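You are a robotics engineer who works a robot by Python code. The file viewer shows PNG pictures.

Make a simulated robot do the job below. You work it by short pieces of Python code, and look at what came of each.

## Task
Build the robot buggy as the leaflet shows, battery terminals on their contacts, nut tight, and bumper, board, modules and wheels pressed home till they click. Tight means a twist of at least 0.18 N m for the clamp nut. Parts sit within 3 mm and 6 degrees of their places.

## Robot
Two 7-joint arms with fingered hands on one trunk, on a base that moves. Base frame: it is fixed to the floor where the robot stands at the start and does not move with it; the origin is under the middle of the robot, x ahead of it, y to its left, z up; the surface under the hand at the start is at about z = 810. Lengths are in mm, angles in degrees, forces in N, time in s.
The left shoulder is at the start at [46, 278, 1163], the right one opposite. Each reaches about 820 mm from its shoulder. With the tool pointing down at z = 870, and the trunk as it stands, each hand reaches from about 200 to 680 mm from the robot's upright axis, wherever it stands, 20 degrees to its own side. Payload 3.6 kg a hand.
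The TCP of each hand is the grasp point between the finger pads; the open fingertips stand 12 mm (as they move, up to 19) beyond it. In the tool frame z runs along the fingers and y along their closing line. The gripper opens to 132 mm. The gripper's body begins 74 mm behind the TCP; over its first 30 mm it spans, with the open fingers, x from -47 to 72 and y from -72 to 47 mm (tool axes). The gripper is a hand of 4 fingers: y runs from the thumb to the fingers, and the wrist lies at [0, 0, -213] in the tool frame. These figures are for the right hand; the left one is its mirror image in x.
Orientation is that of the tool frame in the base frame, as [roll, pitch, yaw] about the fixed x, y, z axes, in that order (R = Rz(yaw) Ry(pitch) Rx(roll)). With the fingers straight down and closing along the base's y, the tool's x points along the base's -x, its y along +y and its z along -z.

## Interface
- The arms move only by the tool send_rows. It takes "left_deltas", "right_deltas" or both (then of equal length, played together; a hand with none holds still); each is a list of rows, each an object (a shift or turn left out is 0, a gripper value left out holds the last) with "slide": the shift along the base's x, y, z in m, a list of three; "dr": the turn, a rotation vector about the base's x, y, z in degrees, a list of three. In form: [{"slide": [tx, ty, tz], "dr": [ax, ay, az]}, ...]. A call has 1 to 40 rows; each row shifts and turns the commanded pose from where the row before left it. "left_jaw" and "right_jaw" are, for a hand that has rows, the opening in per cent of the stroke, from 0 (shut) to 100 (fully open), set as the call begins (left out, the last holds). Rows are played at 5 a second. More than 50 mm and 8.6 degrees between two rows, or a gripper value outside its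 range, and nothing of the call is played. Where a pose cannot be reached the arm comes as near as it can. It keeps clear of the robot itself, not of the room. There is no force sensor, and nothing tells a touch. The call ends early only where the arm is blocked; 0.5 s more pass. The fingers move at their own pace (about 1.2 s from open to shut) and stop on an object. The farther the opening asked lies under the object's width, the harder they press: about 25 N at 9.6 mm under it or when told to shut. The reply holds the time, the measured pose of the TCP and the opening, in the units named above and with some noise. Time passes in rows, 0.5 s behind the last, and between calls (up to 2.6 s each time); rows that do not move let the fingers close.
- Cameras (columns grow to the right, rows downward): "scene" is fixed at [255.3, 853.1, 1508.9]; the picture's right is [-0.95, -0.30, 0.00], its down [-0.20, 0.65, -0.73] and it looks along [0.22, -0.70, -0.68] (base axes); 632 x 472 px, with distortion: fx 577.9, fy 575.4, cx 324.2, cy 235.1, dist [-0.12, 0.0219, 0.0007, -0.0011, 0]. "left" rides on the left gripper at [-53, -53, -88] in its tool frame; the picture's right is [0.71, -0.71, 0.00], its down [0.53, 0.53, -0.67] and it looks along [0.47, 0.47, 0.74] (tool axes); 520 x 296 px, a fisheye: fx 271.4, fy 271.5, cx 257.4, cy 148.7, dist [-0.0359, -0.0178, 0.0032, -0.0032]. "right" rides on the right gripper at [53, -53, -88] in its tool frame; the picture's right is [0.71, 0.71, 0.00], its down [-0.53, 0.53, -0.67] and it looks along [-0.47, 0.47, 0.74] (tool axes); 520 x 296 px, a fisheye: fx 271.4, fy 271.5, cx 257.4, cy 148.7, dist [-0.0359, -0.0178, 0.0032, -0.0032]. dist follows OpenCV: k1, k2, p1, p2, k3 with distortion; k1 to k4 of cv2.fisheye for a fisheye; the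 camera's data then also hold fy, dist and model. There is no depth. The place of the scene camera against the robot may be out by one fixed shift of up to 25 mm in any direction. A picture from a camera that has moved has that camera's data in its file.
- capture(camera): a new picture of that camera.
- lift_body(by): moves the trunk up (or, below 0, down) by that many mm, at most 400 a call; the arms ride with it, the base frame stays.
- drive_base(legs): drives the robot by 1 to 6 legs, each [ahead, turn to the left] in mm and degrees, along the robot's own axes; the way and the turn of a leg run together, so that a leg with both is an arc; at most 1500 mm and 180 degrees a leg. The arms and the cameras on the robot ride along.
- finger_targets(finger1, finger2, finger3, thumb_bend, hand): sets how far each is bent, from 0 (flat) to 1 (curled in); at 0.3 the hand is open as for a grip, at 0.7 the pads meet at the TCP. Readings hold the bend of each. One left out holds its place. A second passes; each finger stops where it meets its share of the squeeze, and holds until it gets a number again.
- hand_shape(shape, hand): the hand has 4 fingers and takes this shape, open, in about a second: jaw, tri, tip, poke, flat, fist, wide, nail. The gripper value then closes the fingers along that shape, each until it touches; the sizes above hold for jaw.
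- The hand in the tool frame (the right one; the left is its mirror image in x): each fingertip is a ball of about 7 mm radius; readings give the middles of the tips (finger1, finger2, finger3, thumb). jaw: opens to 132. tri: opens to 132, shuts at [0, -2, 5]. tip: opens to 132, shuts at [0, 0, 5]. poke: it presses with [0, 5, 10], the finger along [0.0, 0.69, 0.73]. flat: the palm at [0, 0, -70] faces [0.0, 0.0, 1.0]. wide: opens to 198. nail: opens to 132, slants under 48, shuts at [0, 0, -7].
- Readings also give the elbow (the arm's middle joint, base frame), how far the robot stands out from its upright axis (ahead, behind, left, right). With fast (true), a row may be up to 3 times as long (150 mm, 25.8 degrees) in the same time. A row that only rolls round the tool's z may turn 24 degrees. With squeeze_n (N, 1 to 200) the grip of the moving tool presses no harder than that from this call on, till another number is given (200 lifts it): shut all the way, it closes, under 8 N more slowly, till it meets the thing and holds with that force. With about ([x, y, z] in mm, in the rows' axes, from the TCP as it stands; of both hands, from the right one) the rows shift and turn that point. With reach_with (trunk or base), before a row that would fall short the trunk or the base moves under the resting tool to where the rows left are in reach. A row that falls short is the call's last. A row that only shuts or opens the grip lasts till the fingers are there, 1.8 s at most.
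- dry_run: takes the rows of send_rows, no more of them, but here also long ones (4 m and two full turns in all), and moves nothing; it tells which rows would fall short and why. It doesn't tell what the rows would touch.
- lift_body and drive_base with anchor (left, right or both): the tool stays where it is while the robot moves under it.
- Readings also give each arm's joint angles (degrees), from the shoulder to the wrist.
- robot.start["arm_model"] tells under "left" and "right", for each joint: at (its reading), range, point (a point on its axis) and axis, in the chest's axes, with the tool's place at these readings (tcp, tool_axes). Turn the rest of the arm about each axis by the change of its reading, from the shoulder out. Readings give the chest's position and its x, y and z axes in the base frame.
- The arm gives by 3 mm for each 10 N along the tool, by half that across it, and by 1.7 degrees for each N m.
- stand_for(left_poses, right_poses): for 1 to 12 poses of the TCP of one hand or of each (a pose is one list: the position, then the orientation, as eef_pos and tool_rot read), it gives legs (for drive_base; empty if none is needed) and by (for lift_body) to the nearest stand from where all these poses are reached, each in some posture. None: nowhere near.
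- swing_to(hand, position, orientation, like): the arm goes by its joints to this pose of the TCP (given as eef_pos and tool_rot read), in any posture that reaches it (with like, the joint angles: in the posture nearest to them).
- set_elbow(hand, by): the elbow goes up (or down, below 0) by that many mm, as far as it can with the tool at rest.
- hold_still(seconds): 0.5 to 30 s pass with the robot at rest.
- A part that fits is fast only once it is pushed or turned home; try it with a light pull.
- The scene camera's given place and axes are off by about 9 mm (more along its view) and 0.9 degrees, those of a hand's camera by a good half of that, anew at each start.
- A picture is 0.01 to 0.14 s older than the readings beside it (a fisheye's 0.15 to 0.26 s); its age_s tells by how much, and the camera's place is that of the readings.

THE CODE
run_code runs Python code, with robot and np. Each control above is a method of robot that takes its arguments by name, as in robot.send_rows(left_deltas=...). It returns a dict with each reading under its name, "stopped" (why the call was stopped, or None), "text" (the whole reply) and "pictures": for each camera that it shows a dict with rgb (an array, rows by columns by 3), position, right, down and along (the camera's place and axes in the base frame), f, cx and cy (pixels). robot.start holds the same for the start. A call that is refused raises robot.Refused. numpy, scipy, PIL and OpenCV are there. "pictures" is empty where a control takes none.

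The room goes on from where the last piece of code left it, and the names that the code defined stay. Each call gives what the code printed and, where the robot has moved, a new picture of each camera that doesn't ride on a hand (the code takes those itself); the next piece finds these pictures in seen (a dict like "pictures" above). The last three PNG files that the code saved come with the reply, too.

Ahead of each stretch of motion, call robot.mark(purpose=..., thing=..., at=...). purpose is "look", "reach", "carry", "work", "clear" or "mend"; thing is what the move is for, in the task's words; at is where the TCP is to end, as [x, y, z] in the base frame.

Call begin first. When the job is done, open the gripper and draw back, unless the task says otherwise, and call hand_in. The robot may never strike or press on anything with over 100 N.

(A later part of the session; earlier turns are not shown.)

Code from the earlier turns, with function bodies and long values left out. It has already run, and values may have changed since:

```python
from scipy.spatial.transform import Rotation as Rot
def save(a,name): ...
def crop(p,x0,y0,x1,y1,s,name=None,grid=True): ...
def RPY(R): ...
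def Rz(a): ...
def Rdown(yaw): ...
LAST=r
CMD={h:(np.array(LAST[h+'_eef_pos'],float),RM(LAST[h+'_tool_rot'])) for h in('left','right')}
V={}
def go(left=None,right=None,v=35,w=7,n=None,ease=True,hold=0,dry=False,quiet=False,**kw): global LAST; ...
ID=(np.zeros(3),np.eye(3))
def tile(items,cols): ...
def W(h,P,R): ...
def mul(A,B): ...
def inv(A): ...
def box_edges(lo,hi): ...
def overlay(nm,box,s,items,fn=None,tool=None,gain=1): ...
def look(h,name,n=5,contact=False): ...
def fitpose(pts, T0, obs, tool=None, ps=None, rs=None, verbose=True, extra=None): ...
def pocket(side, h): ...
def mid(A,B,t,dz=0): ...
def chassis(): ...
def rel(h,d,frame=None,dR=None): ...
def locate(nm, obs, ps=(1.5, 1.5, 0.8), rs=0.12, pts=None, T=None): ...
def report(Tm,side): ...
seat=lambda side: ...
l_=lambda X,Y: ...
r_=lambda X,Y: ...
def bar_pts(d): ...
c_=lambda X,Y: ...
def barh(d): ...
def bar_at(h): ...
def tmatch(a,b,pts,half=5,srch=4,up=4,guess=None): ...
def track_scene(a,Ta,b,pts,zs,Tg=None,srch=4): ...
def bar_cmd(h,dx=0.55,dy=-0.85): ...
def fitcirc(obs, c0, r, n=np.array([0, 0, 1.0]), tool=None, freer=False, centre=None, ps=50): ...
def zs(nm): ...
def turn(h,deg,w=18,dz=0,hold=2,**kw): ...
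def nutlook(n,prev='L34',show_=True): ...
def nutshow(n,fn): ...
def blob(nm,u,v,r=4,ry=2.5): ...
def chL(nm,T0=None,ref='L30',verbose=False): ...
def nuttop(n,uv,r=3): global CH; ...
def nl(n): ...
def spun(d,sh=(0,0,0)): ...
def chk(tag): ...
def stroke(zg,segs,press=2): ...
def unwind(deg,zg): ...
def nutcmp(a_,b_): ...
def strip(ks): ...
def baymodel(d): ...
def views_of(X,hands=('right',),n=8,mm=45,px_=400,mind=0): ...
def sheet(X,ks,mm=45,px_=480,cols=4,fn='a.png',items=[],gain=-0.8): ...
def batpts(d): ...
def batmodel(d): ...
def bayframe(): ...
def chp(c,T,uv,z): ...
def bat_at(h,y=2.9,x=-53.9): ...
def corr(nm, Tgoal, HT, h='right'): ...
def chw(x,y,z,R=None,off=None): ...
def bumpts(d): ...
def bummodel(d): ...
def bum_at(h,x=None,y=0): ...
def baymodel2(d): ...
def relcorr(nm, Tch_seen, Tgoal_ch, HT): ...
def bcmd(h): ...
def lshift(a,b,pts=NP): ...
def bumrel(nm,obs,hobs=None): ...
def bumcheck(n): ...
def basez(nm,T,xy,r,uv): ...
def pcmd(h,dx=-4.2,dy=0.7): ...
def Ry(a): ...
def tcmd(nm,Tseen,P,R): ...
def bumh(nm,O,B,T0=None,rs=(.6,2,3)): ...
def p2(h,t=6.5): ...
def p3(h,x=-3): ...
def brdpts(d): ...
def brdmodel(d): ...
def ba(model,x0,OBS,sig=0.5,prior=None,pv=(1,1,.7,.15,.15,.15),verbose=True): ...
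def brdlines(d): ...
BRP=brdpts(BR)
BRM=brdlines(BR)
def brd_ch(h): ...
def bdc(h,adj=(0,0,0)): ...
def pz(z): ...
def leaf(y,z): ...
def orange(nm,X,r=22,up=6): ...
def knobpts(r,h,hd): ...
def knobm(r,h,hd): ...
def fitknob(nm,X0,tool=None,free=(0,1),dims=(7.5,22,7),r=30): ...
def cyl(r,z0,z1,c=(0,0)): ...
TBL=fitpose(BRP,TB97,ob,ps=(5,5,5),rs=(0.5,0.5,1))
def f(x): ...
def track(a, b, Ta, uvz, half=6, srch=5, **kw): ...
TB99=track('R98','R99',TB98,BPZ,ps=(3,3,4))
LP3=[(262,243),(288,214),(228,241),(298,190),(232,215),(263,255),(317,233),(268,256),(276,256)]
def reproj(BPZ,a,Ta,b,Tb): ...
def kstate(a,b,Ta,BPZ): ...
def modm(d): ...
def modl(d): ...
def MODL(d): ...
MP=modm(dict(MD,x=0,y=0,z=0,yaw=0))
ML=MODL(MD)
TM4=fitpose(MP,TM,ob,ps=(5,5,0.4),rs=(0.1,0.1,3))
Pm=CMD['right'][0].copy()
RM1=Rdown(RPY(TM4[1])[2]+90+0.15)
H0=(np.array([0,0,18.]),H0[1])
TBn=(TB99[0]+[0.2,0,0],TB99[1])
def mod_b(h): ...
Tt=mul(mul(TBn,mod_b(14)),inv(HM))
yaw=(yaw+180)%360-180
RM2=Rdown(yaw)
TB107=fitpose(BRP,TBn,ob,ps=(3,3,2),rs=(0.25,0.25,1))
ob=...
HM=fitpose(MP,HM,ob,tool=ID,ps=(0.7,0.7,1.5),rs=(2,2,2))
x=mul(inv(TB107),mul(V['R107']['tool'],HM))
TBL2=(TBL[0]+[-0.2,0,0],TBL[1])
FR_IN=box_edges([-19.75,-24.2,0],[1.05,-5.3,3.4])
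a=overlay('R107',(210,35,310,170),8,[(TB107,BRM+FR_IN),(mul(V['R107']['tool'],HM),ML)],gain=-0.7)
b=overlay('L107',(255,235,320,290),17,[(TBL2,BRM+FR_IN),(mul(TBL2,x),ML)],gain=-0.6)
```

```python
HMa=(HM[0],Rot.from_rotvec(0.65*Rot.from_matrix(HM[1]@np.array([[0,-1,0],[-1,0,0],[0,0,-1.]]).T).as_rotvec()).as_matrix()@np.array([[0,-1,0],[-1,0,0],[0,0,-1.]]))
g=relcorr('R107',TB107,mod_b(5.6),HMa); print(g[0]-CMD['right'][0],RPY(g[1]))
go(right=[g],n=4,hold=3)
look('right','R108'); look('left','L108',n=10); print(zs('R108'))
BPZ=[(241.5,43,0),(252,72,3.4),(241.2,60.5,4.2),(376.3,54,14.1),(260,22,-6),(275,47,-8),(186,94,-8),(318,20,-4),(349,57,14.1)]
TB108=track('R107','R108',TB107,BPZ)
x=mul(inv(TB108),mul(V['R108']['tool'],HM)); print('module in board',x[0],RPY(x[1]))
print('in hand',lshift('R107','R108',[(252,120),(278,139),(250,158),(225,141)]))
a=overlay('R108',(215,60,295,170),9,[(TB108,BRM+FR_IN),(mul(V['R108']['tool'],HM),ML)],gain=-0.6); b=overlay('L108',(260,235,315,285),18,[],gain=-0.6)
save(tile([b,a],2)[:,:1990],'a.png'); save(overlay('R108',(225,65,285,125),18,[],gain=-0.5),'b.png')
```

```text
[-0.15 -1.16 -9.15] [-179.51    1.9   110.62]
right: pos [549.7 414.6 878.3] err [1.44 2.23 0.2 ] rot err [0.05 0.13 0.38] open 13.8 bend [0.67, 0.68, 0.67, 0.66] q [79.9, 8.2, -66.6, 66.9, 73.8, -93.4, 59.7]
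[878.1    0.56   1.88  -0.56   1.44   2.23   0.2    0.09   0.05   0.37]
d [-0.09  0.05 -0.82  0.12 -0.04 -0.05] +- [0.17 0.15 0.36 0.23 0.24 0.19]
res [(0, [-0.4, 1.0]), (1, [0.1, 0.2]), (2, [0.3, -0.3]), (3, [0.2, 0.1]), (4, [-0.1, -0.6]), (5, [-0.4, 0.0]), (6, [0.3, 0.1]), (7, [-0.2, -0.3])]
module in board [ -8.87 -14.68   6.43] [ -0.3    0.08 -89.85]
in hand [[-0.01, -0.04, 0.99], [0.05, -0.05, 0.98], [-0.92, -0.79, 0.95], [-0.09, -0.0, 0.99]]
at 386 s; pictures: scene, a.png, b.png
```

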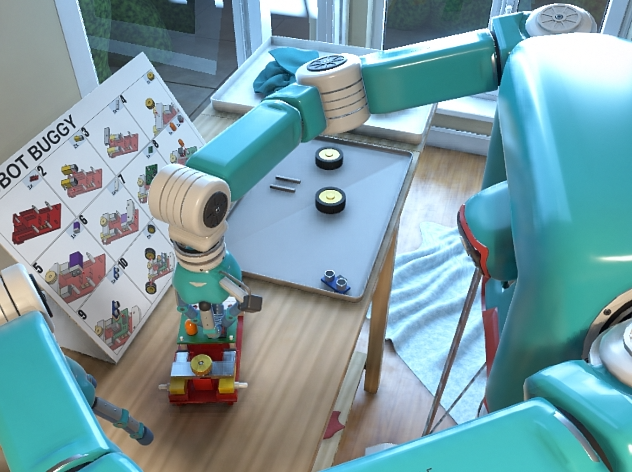

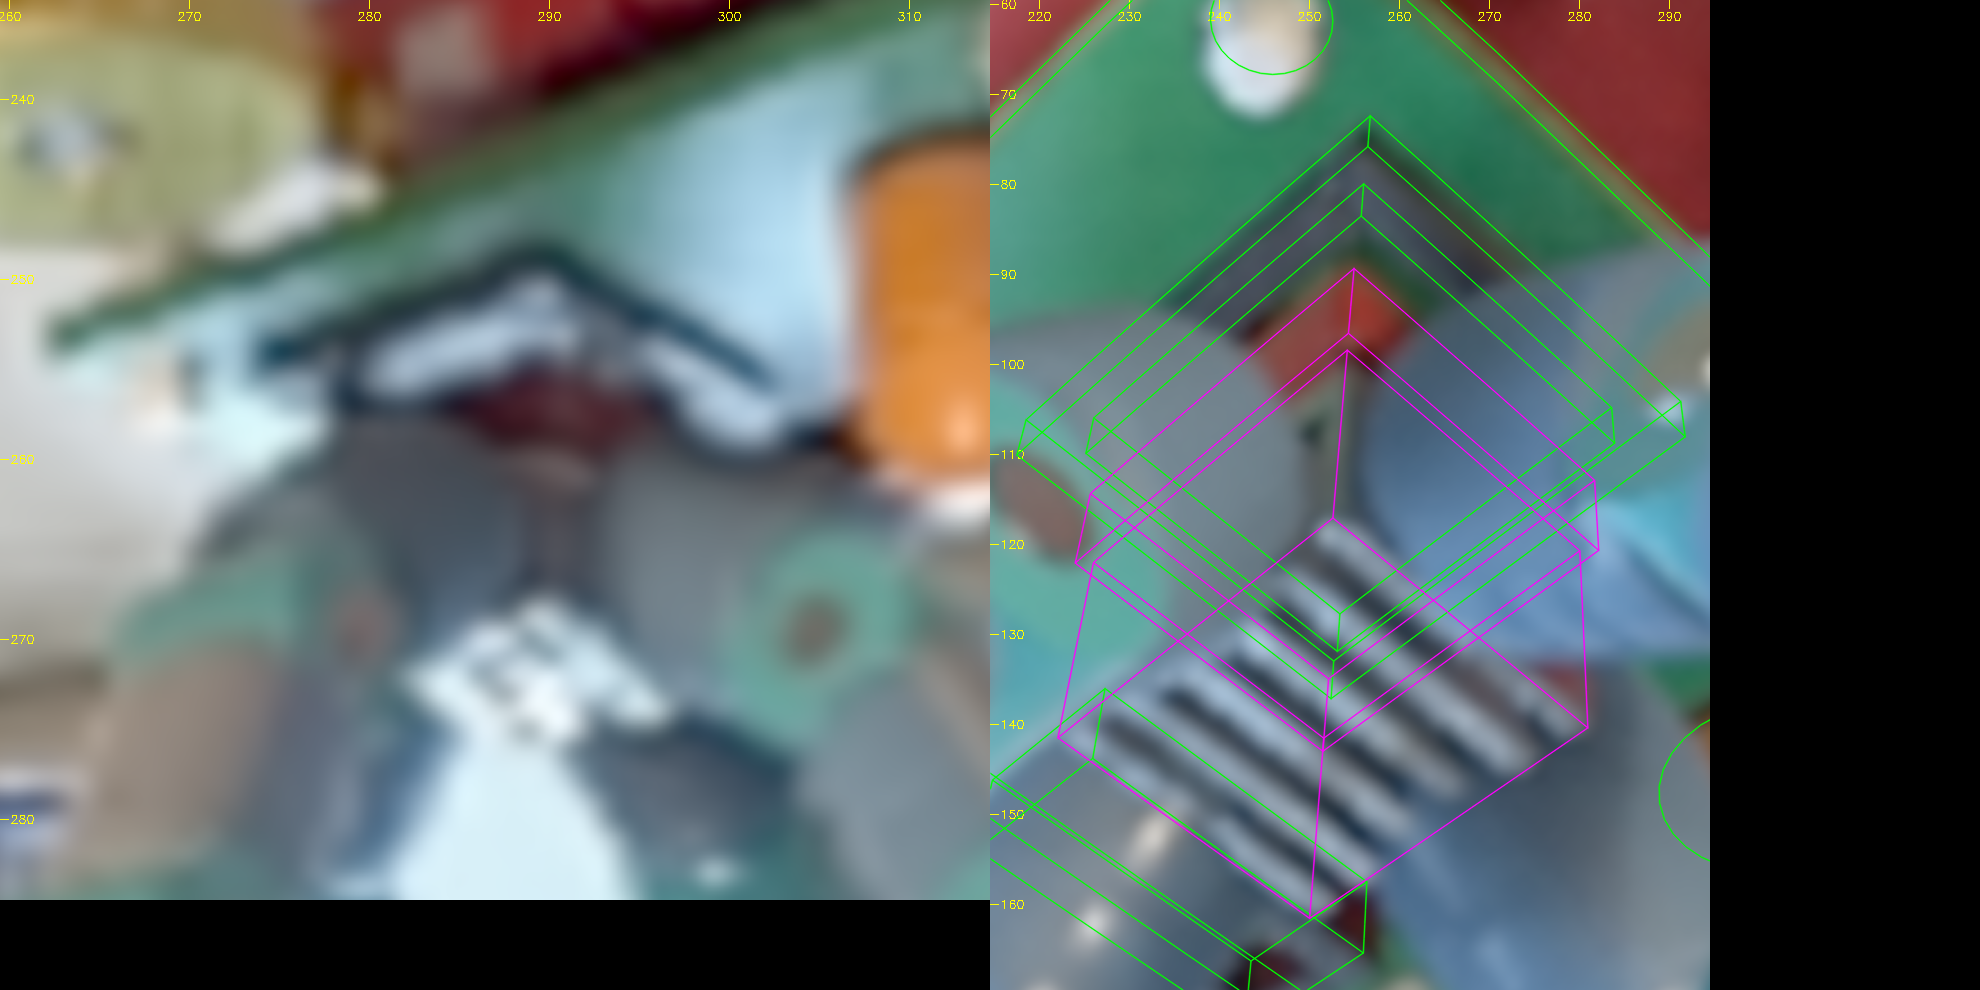

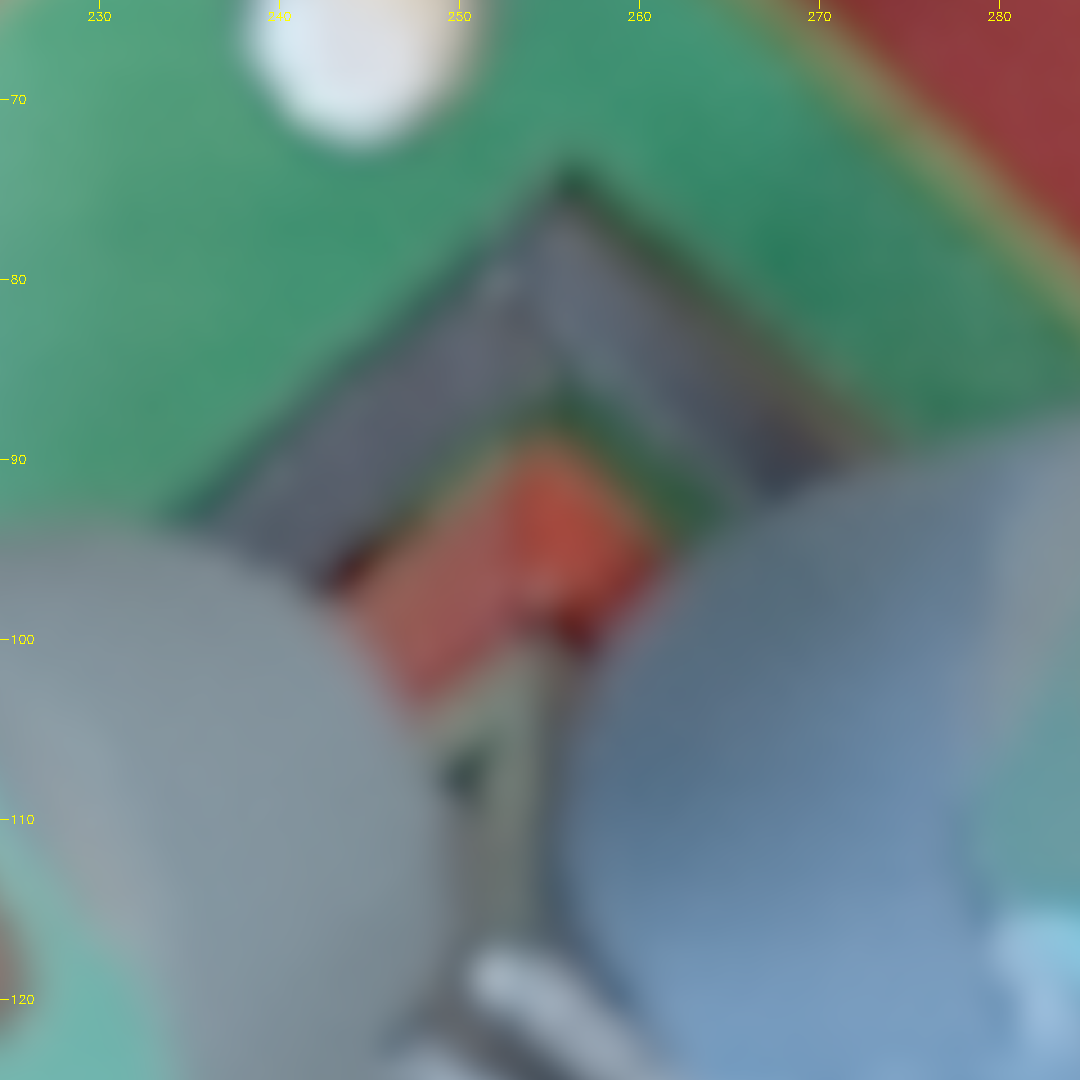

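```python
d=TB108[1]@np.array([-0.25,0.1,0])
go(right=[rel('right',d+[0,0,-1]),rel('right',d+[0,0,-6.3])],v=1.5,hold=2)
look('right','R109'); look('left','L109',n=10); print(zs('R109'),LAST['right_fingertips'])
BPZ=reproj(BPZ,'R107',TB107,'R108',TB108)
def mstate(a,b,Ta,BPZ,**kw):
    Tb=track(a,b,Ta,BPZ,**dict(dict(ps=(3,3,4),rs=(1,1,1)),**kw)); x=mul(inv(Tb),mul(V[b]['tool'],HM)); print('module in board',x[0],RPY(x[1]),'board rpy',RPY(Tb[1]))
    print('in hand',lshift('R108',b,[(252,120),(278,139),(250,158),(225,141)])); return Tb,reproj(BPZ,a,Ta,b,Tb)
TB109,BPZ=mstate('R108','R109',TB108,BPZ)
print(lshift('L108','L109',LP3[1:7]+[(289,273)]))
a=overlay('R109',(225,65,285,125),16,[],gain=-0.5); b=overlay('L109',(260,235,315,285),18,[],gain=-0.6)
save(tile([b,a],2)[:,:1990],'a.png')
```

```text
right: pos [550.1 414.7 874.6] err [1.83 2.06 2.8 ] rot err [ 0.35 -0.08  0.39] open 13.8 bend [0.67, 0.68, 0.67, 0.66] q [79.5, 8.0, -66.9, 66.8, 73.2, -92.8, 59.7]
[871.8   -0.31   3.28   1.75   1.83   2.06   2.8    0.19  -0.01   0.29] [[12.0, 0.3, 4.9], [-0.1, 10.7, 4.0], [-13.2, 0.6, 4.9], [0.2, -11.5, 3.7]]
d [-0.13  0.11 -0.89  0.13  0.13 -0.18] +- [0.21 0.21 0.53 0.61 0.61 0.34]
res [(0, [-0.2, 0.1]), (1, [-0.0, -0.0]), (2, [0.1, -0.1]), (3, [-0.0, 0.2]), (4, [0.1, 0.1]), (5, [-0.0, 0.0]), (6, [-0.0, -0.1]), (7, [0.0, -0.2])]
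module in board [ -9.36 -14.59   1.56] [ -0.21   0.24 -89.76] board rpy [  0.04   0.11 -69.47]
in hand [[0.12, 0.42, 0.92], [-0.06, 0.78, 0.94], [-0.34, 0.08, 0.94], [-0.05, -0.13, 0.98]]
[[0.03, -0.0, 1.0], [0.07, 0.07, 1.0], [0.07, 0.06, 0.99], [-0.03, -0.05, 0.99], [0.02, 0.04, 1.0], [0.02, -0.02, 0.99], [0.89, -4.79, 0.72]]
at 387 s; pictures: scene, a.png
```

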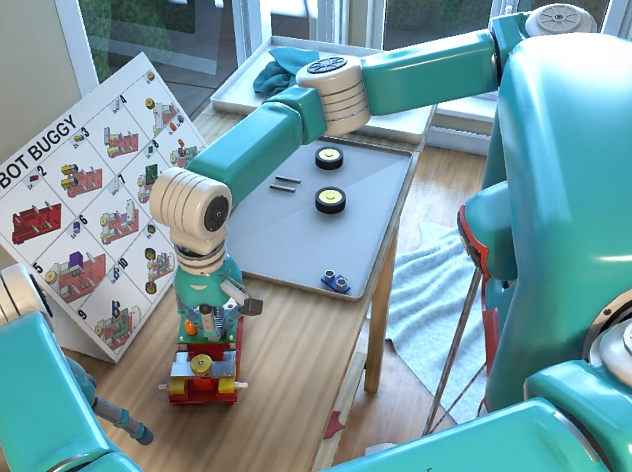

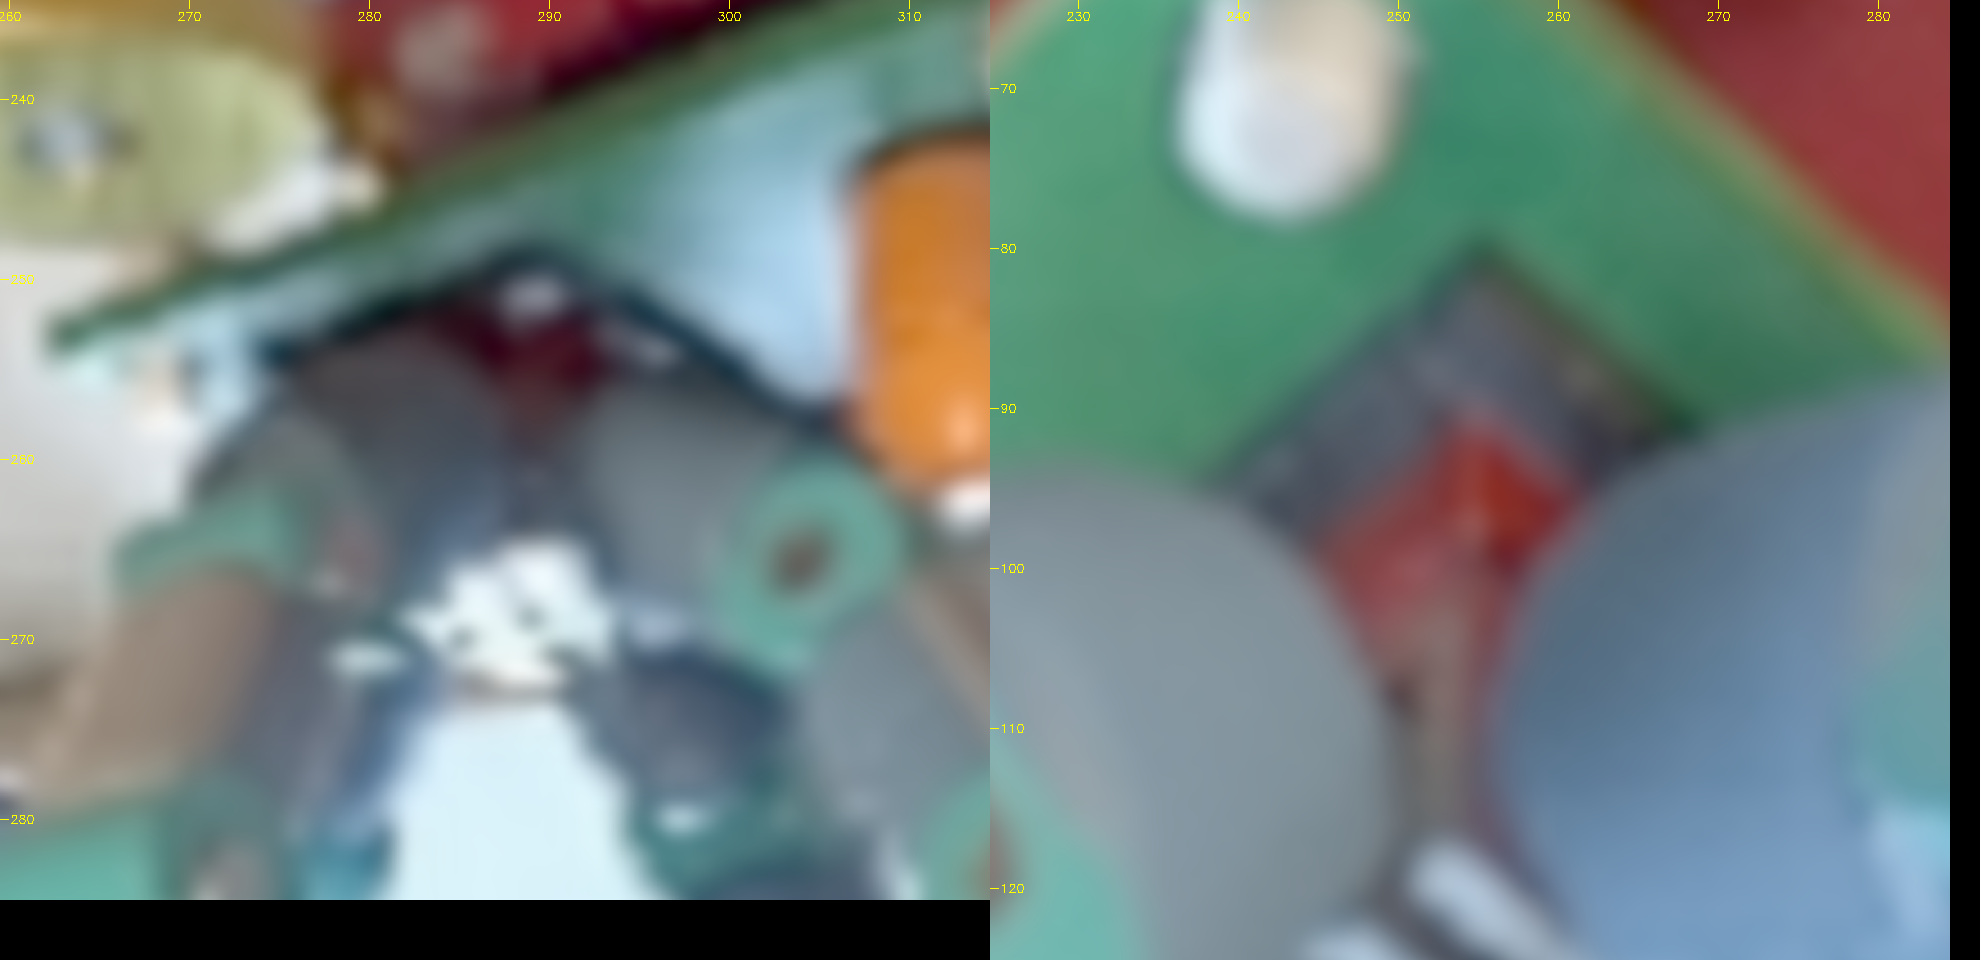

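```python
robot.mark(purpose='work',thing='module',at=[float(x) for x in CMD['right'][0]])
go(right=[rel('right',[0,0,-7])],v=1.8,hold=2,right_jaw=0,squeeze_n=25)
look('right','R110',contact=True); look('left','L110',n=10); print(zs('R110'),LAST['right_fingertips'])
TB110,BPZ=mstate('R109','R110',TB109,BPZ)
print(lshift('L109','L110',LP3[1:7]+[(289,269)]))
a=overlay('R110',(225,65,285,125),16,[],gain=-0.5); b=overlay('L110',(260,235,315,285),18,[],gain=-0.6)
save(tile([b,a],2)[:,:1990],'a.png')
```

```text
right: pos [549.5 415.  873.1] err [1.23 2.36 8.3 ] rot err [ 0.43 -0.58  0.31] open 14.5 bend [0.67, 0.68, 0.67, 0.66] q [79.3, 8.1, -67.0, 67.0, 72.7, -92.5, 59.8]
[864.8    0.63   4.24   7.77   1.23   2.36   8.3    0.52  -0.68   0.35] [[12.2, -0.2, 3.7], [-0.1, 10.7, 4.0], [-13.2, 0.6, 4.9], [0.2, -11.5, 3.7]]
d [0.41 1.35 1.27 0.29 0.06 0.05] +- [0.13 0.13 0.42 0.32 0.58 0.19]
res [(0, [0.2, 0.1]), (1, [-0.2, 0.0]), (2, [0.1, 0.2]), (3, [0.0, 0.3]), (4, [0.0, -0.3]), (5, [-0.2, 0.1]), (6, [0.0, 0.0]), (7, [0.0, -0.1]), (8, [-0.1, -0.3])]
module in board [ -9.57 -14.12   0.86] [  0.01   0.93 -89.74] board rpy [  0.09   0.4  -69.42]
in hand [[0.05, 1.49, 0.94], [-0.14, 1.17, 0.97], [-0.19, 0.72, 0.93], [-0.7, 0.56, 0.96]]
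[[0.77, -0.25, 1.0], [0.4, 0.03, 0.99], [0.0, -0.05, 0.99], [0.19, 0.08, 0.99], [0.56, -0.01, 0.99], [0.53, -0.33, 0.98], [-0.11, -0.01, 0.88]]
at 389 s; pictures: scene, a.png
```

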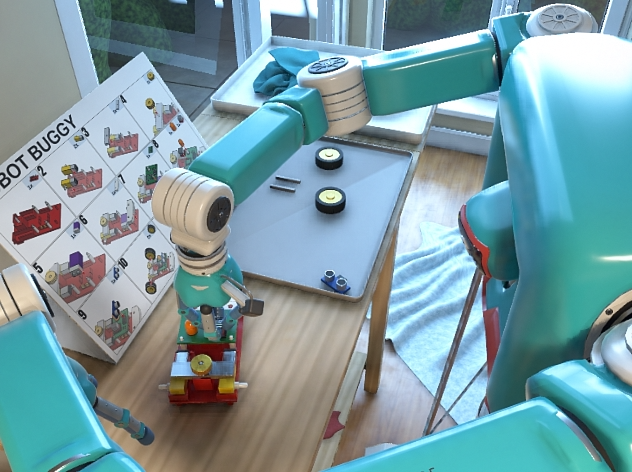

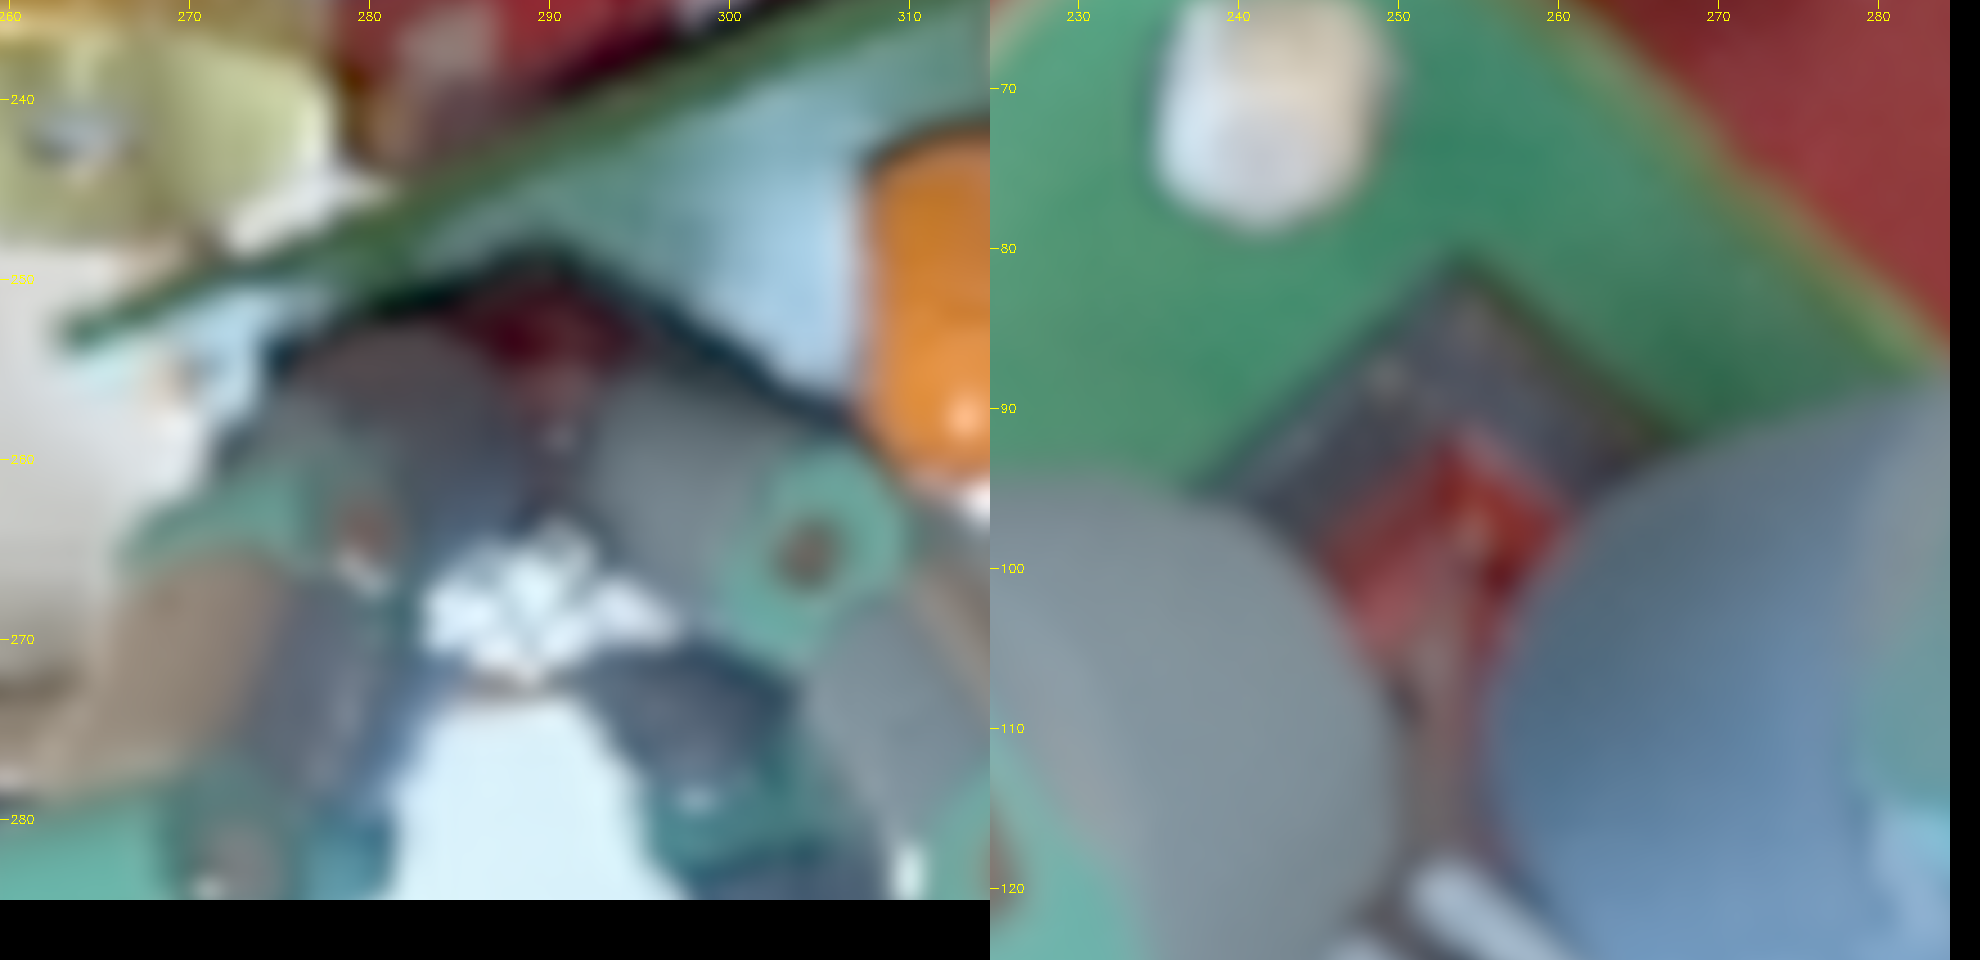

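```python
Pm2,Rm2=CMD['right'][0].copy(),CMD['right'][1].copy(); Pm2[2]=873.6
go(right=[(Pm2,Rm2),(Pm2+[0,0,4.5],Rm2)],v=2.5,hold=2)
look('right','R111'); look('left','L111',n=10); print(zs('R111'),LAST['right_fingertips'])
TB111,BPZ=mstate('R110','R111',TB110,BPZ,srch=8,ps=(3,3,6),rs=(3,3,1))
print(lshift('L109','L111',LP3[1:7]+[(289,269)]))
a=overlay('R111',(225,65,285,125),16,[],gain=-0.5); b=overlay('L111',(260,235,315,285),18,[],gain=-0.6)
save(tile([b,a],2)[:,:1990],'a.png')
```

```text
right: pos [548.3 414.4 877.7] err [ 0.03  1.76 -0.4 ] rot err [-0.01  0.    0.18] open 14.1 bend [0.67, 0.68, 0.67, 0.66] q [79.7, 8.1, -66.5, 67.0, 73.5, -93.5, 59.7]
[878.1   -0.56   2.84  -1.52   0.03   1.76  -0.4    0.06   0.11   0.34] [[12.2, -0.2, 3.7], [-0.1, 10.7, 4.0], [-13.2, 0.6, 4.9], [0.2, -11.5, 3.7]]
d [-0.97 -2.2   4.04 -1.68  1.48 -0.05] +- [0.15 0.17 0.63 0.44 0.81 0.23]
res [(0, [0.5, -0.1]), (1, [-0.4, -0.1]), (2, [-0.1, -0.1]), (3, [0.1, 0.0]), (4, [0.1, -0.3]), (5, [0.2, 0.5]), (6, [-0.6, -0.2]), (7, [0.1, 0.7])]
module in board [ -9.83 -13.97   1.39] [ -0.88   2.02 -89.71] board rpy [ -1.89  -0.65 -69.47]
in hand [[0.58, 0.7, 0.96], [0.19, 0.3, 0.97], [0.43, 0.51, 0.91], [0.46, 0.49, 0.97]]
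[[-0.63, 1.23, 0.97], [-0.34, 2.45, 0.97], [-0.27, 1.3, 0.96], [-0.85, 2.99, 0.96], [-0.05, 3.53, 0.96], [-0.67, 2.4, 0.95], [-0.06, 3.04, 0.74]]
at 391 s; pictures: scene, a.png
```

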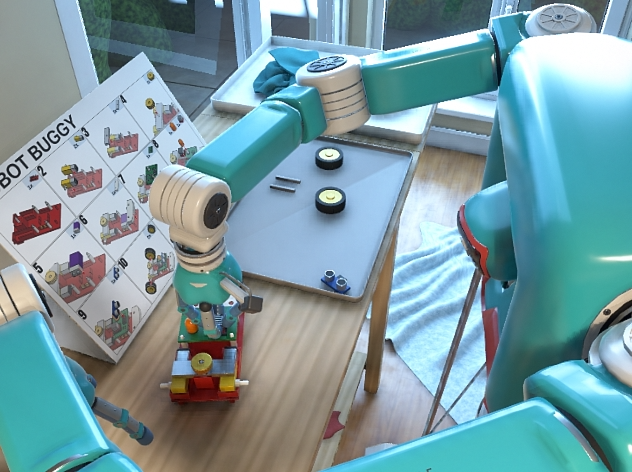

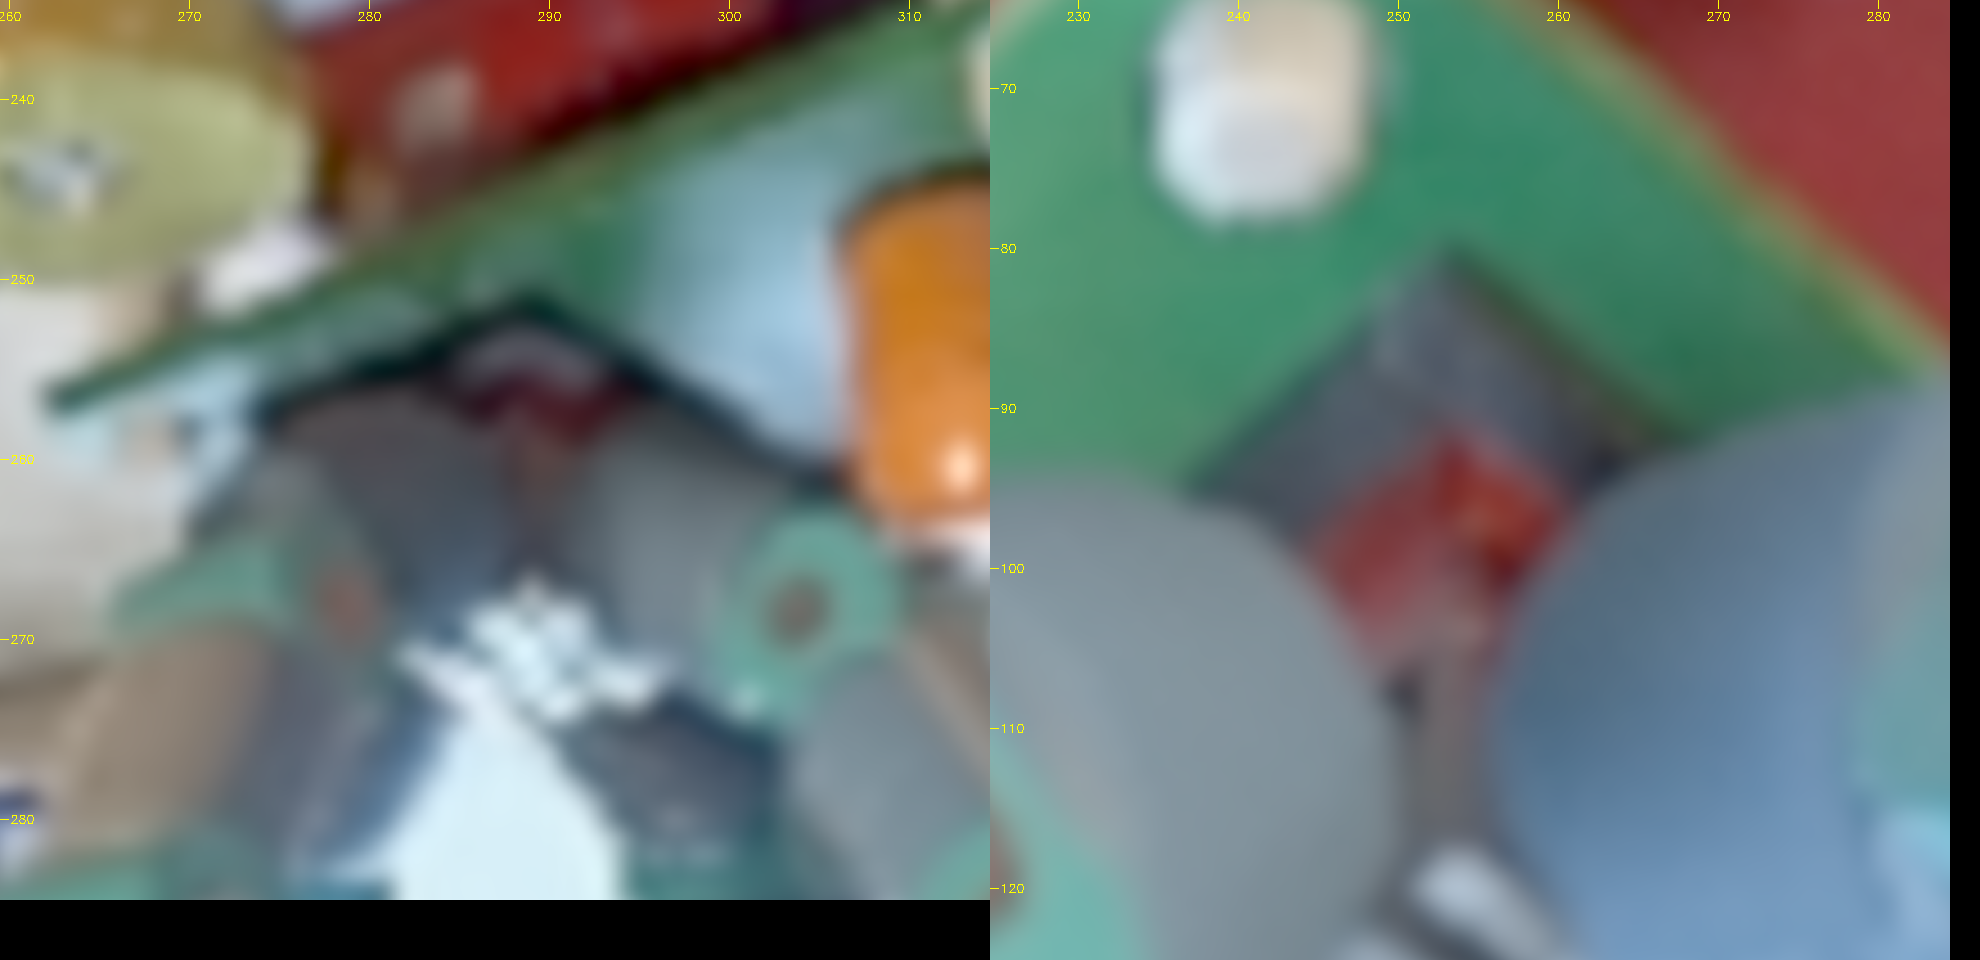

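```python
Xs=np.array([432,240,821.])
vs=views_of(Xs,('right','left')); print([(k,round(d),uv.round().tolist()) for d,k,uv in vs[:30]])
sheet(Xs,['R95','R96','R80','R68'],mm=36,px_=900,cols=2,fn='a.png',gain=-0.7)
sheet(Xs,['R87','R20','L8','R14'],mm=36,px_=900,cols=2,fn='b.png',gain=-0.7)
```

```text
[('R96', 156, [455.0, 120.0]), ('R95', 176, [431.0, 96.0]), ('R81', 178, [383.0, 135.0]), ('R80', 180, [381.0, 132.0]), ('R68', 235, [363.0, 212.0]), ('R67', 240, [360.0, 204.0]), ('R108', 257, [11.0, 60.0]), ('R111', 257, [11.0, 61.0]), ('R107', 261, [11.0, 59.0]), ('L18', 264, [330.0, 38.0]), ('L17', 264, [330.0, 38.0]), ('L8', 291, [362.0, 81.0]), ('L9', 292, [363.0, 79.0]), ('L10', 292, [363.0, 79.0]), ('L3b', 299, [506.0, 28.0]), ('L3', 299, [506.0, 27.0]), ('R14', 299, [438.0, 168.0]), ('L16', 302, [320.0, 27.0]), ('R13', 302, [483.0, 213.0]), ('R85', 306, [191.0, 248.0]), ('R86', 306, [191.0, 248.0]), ('R92', 306, [193.0, 247.0]), ('R93', 307, [195.0, 245.0]), ('R91', 308, [194.0, 240.0]), ('R84', 309, [191.0, 243.0]), ('R12', 309, [482.0, 214.0]), ('R94', 310, [171.0, 202.0]), ('R90', 312, [228.0, 257.0]), ('R83', 312, [191.0, 237.0]), ('R89', 313, [227.0, 257.0])]
at 391 s; pictures: a.png, b.png
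```

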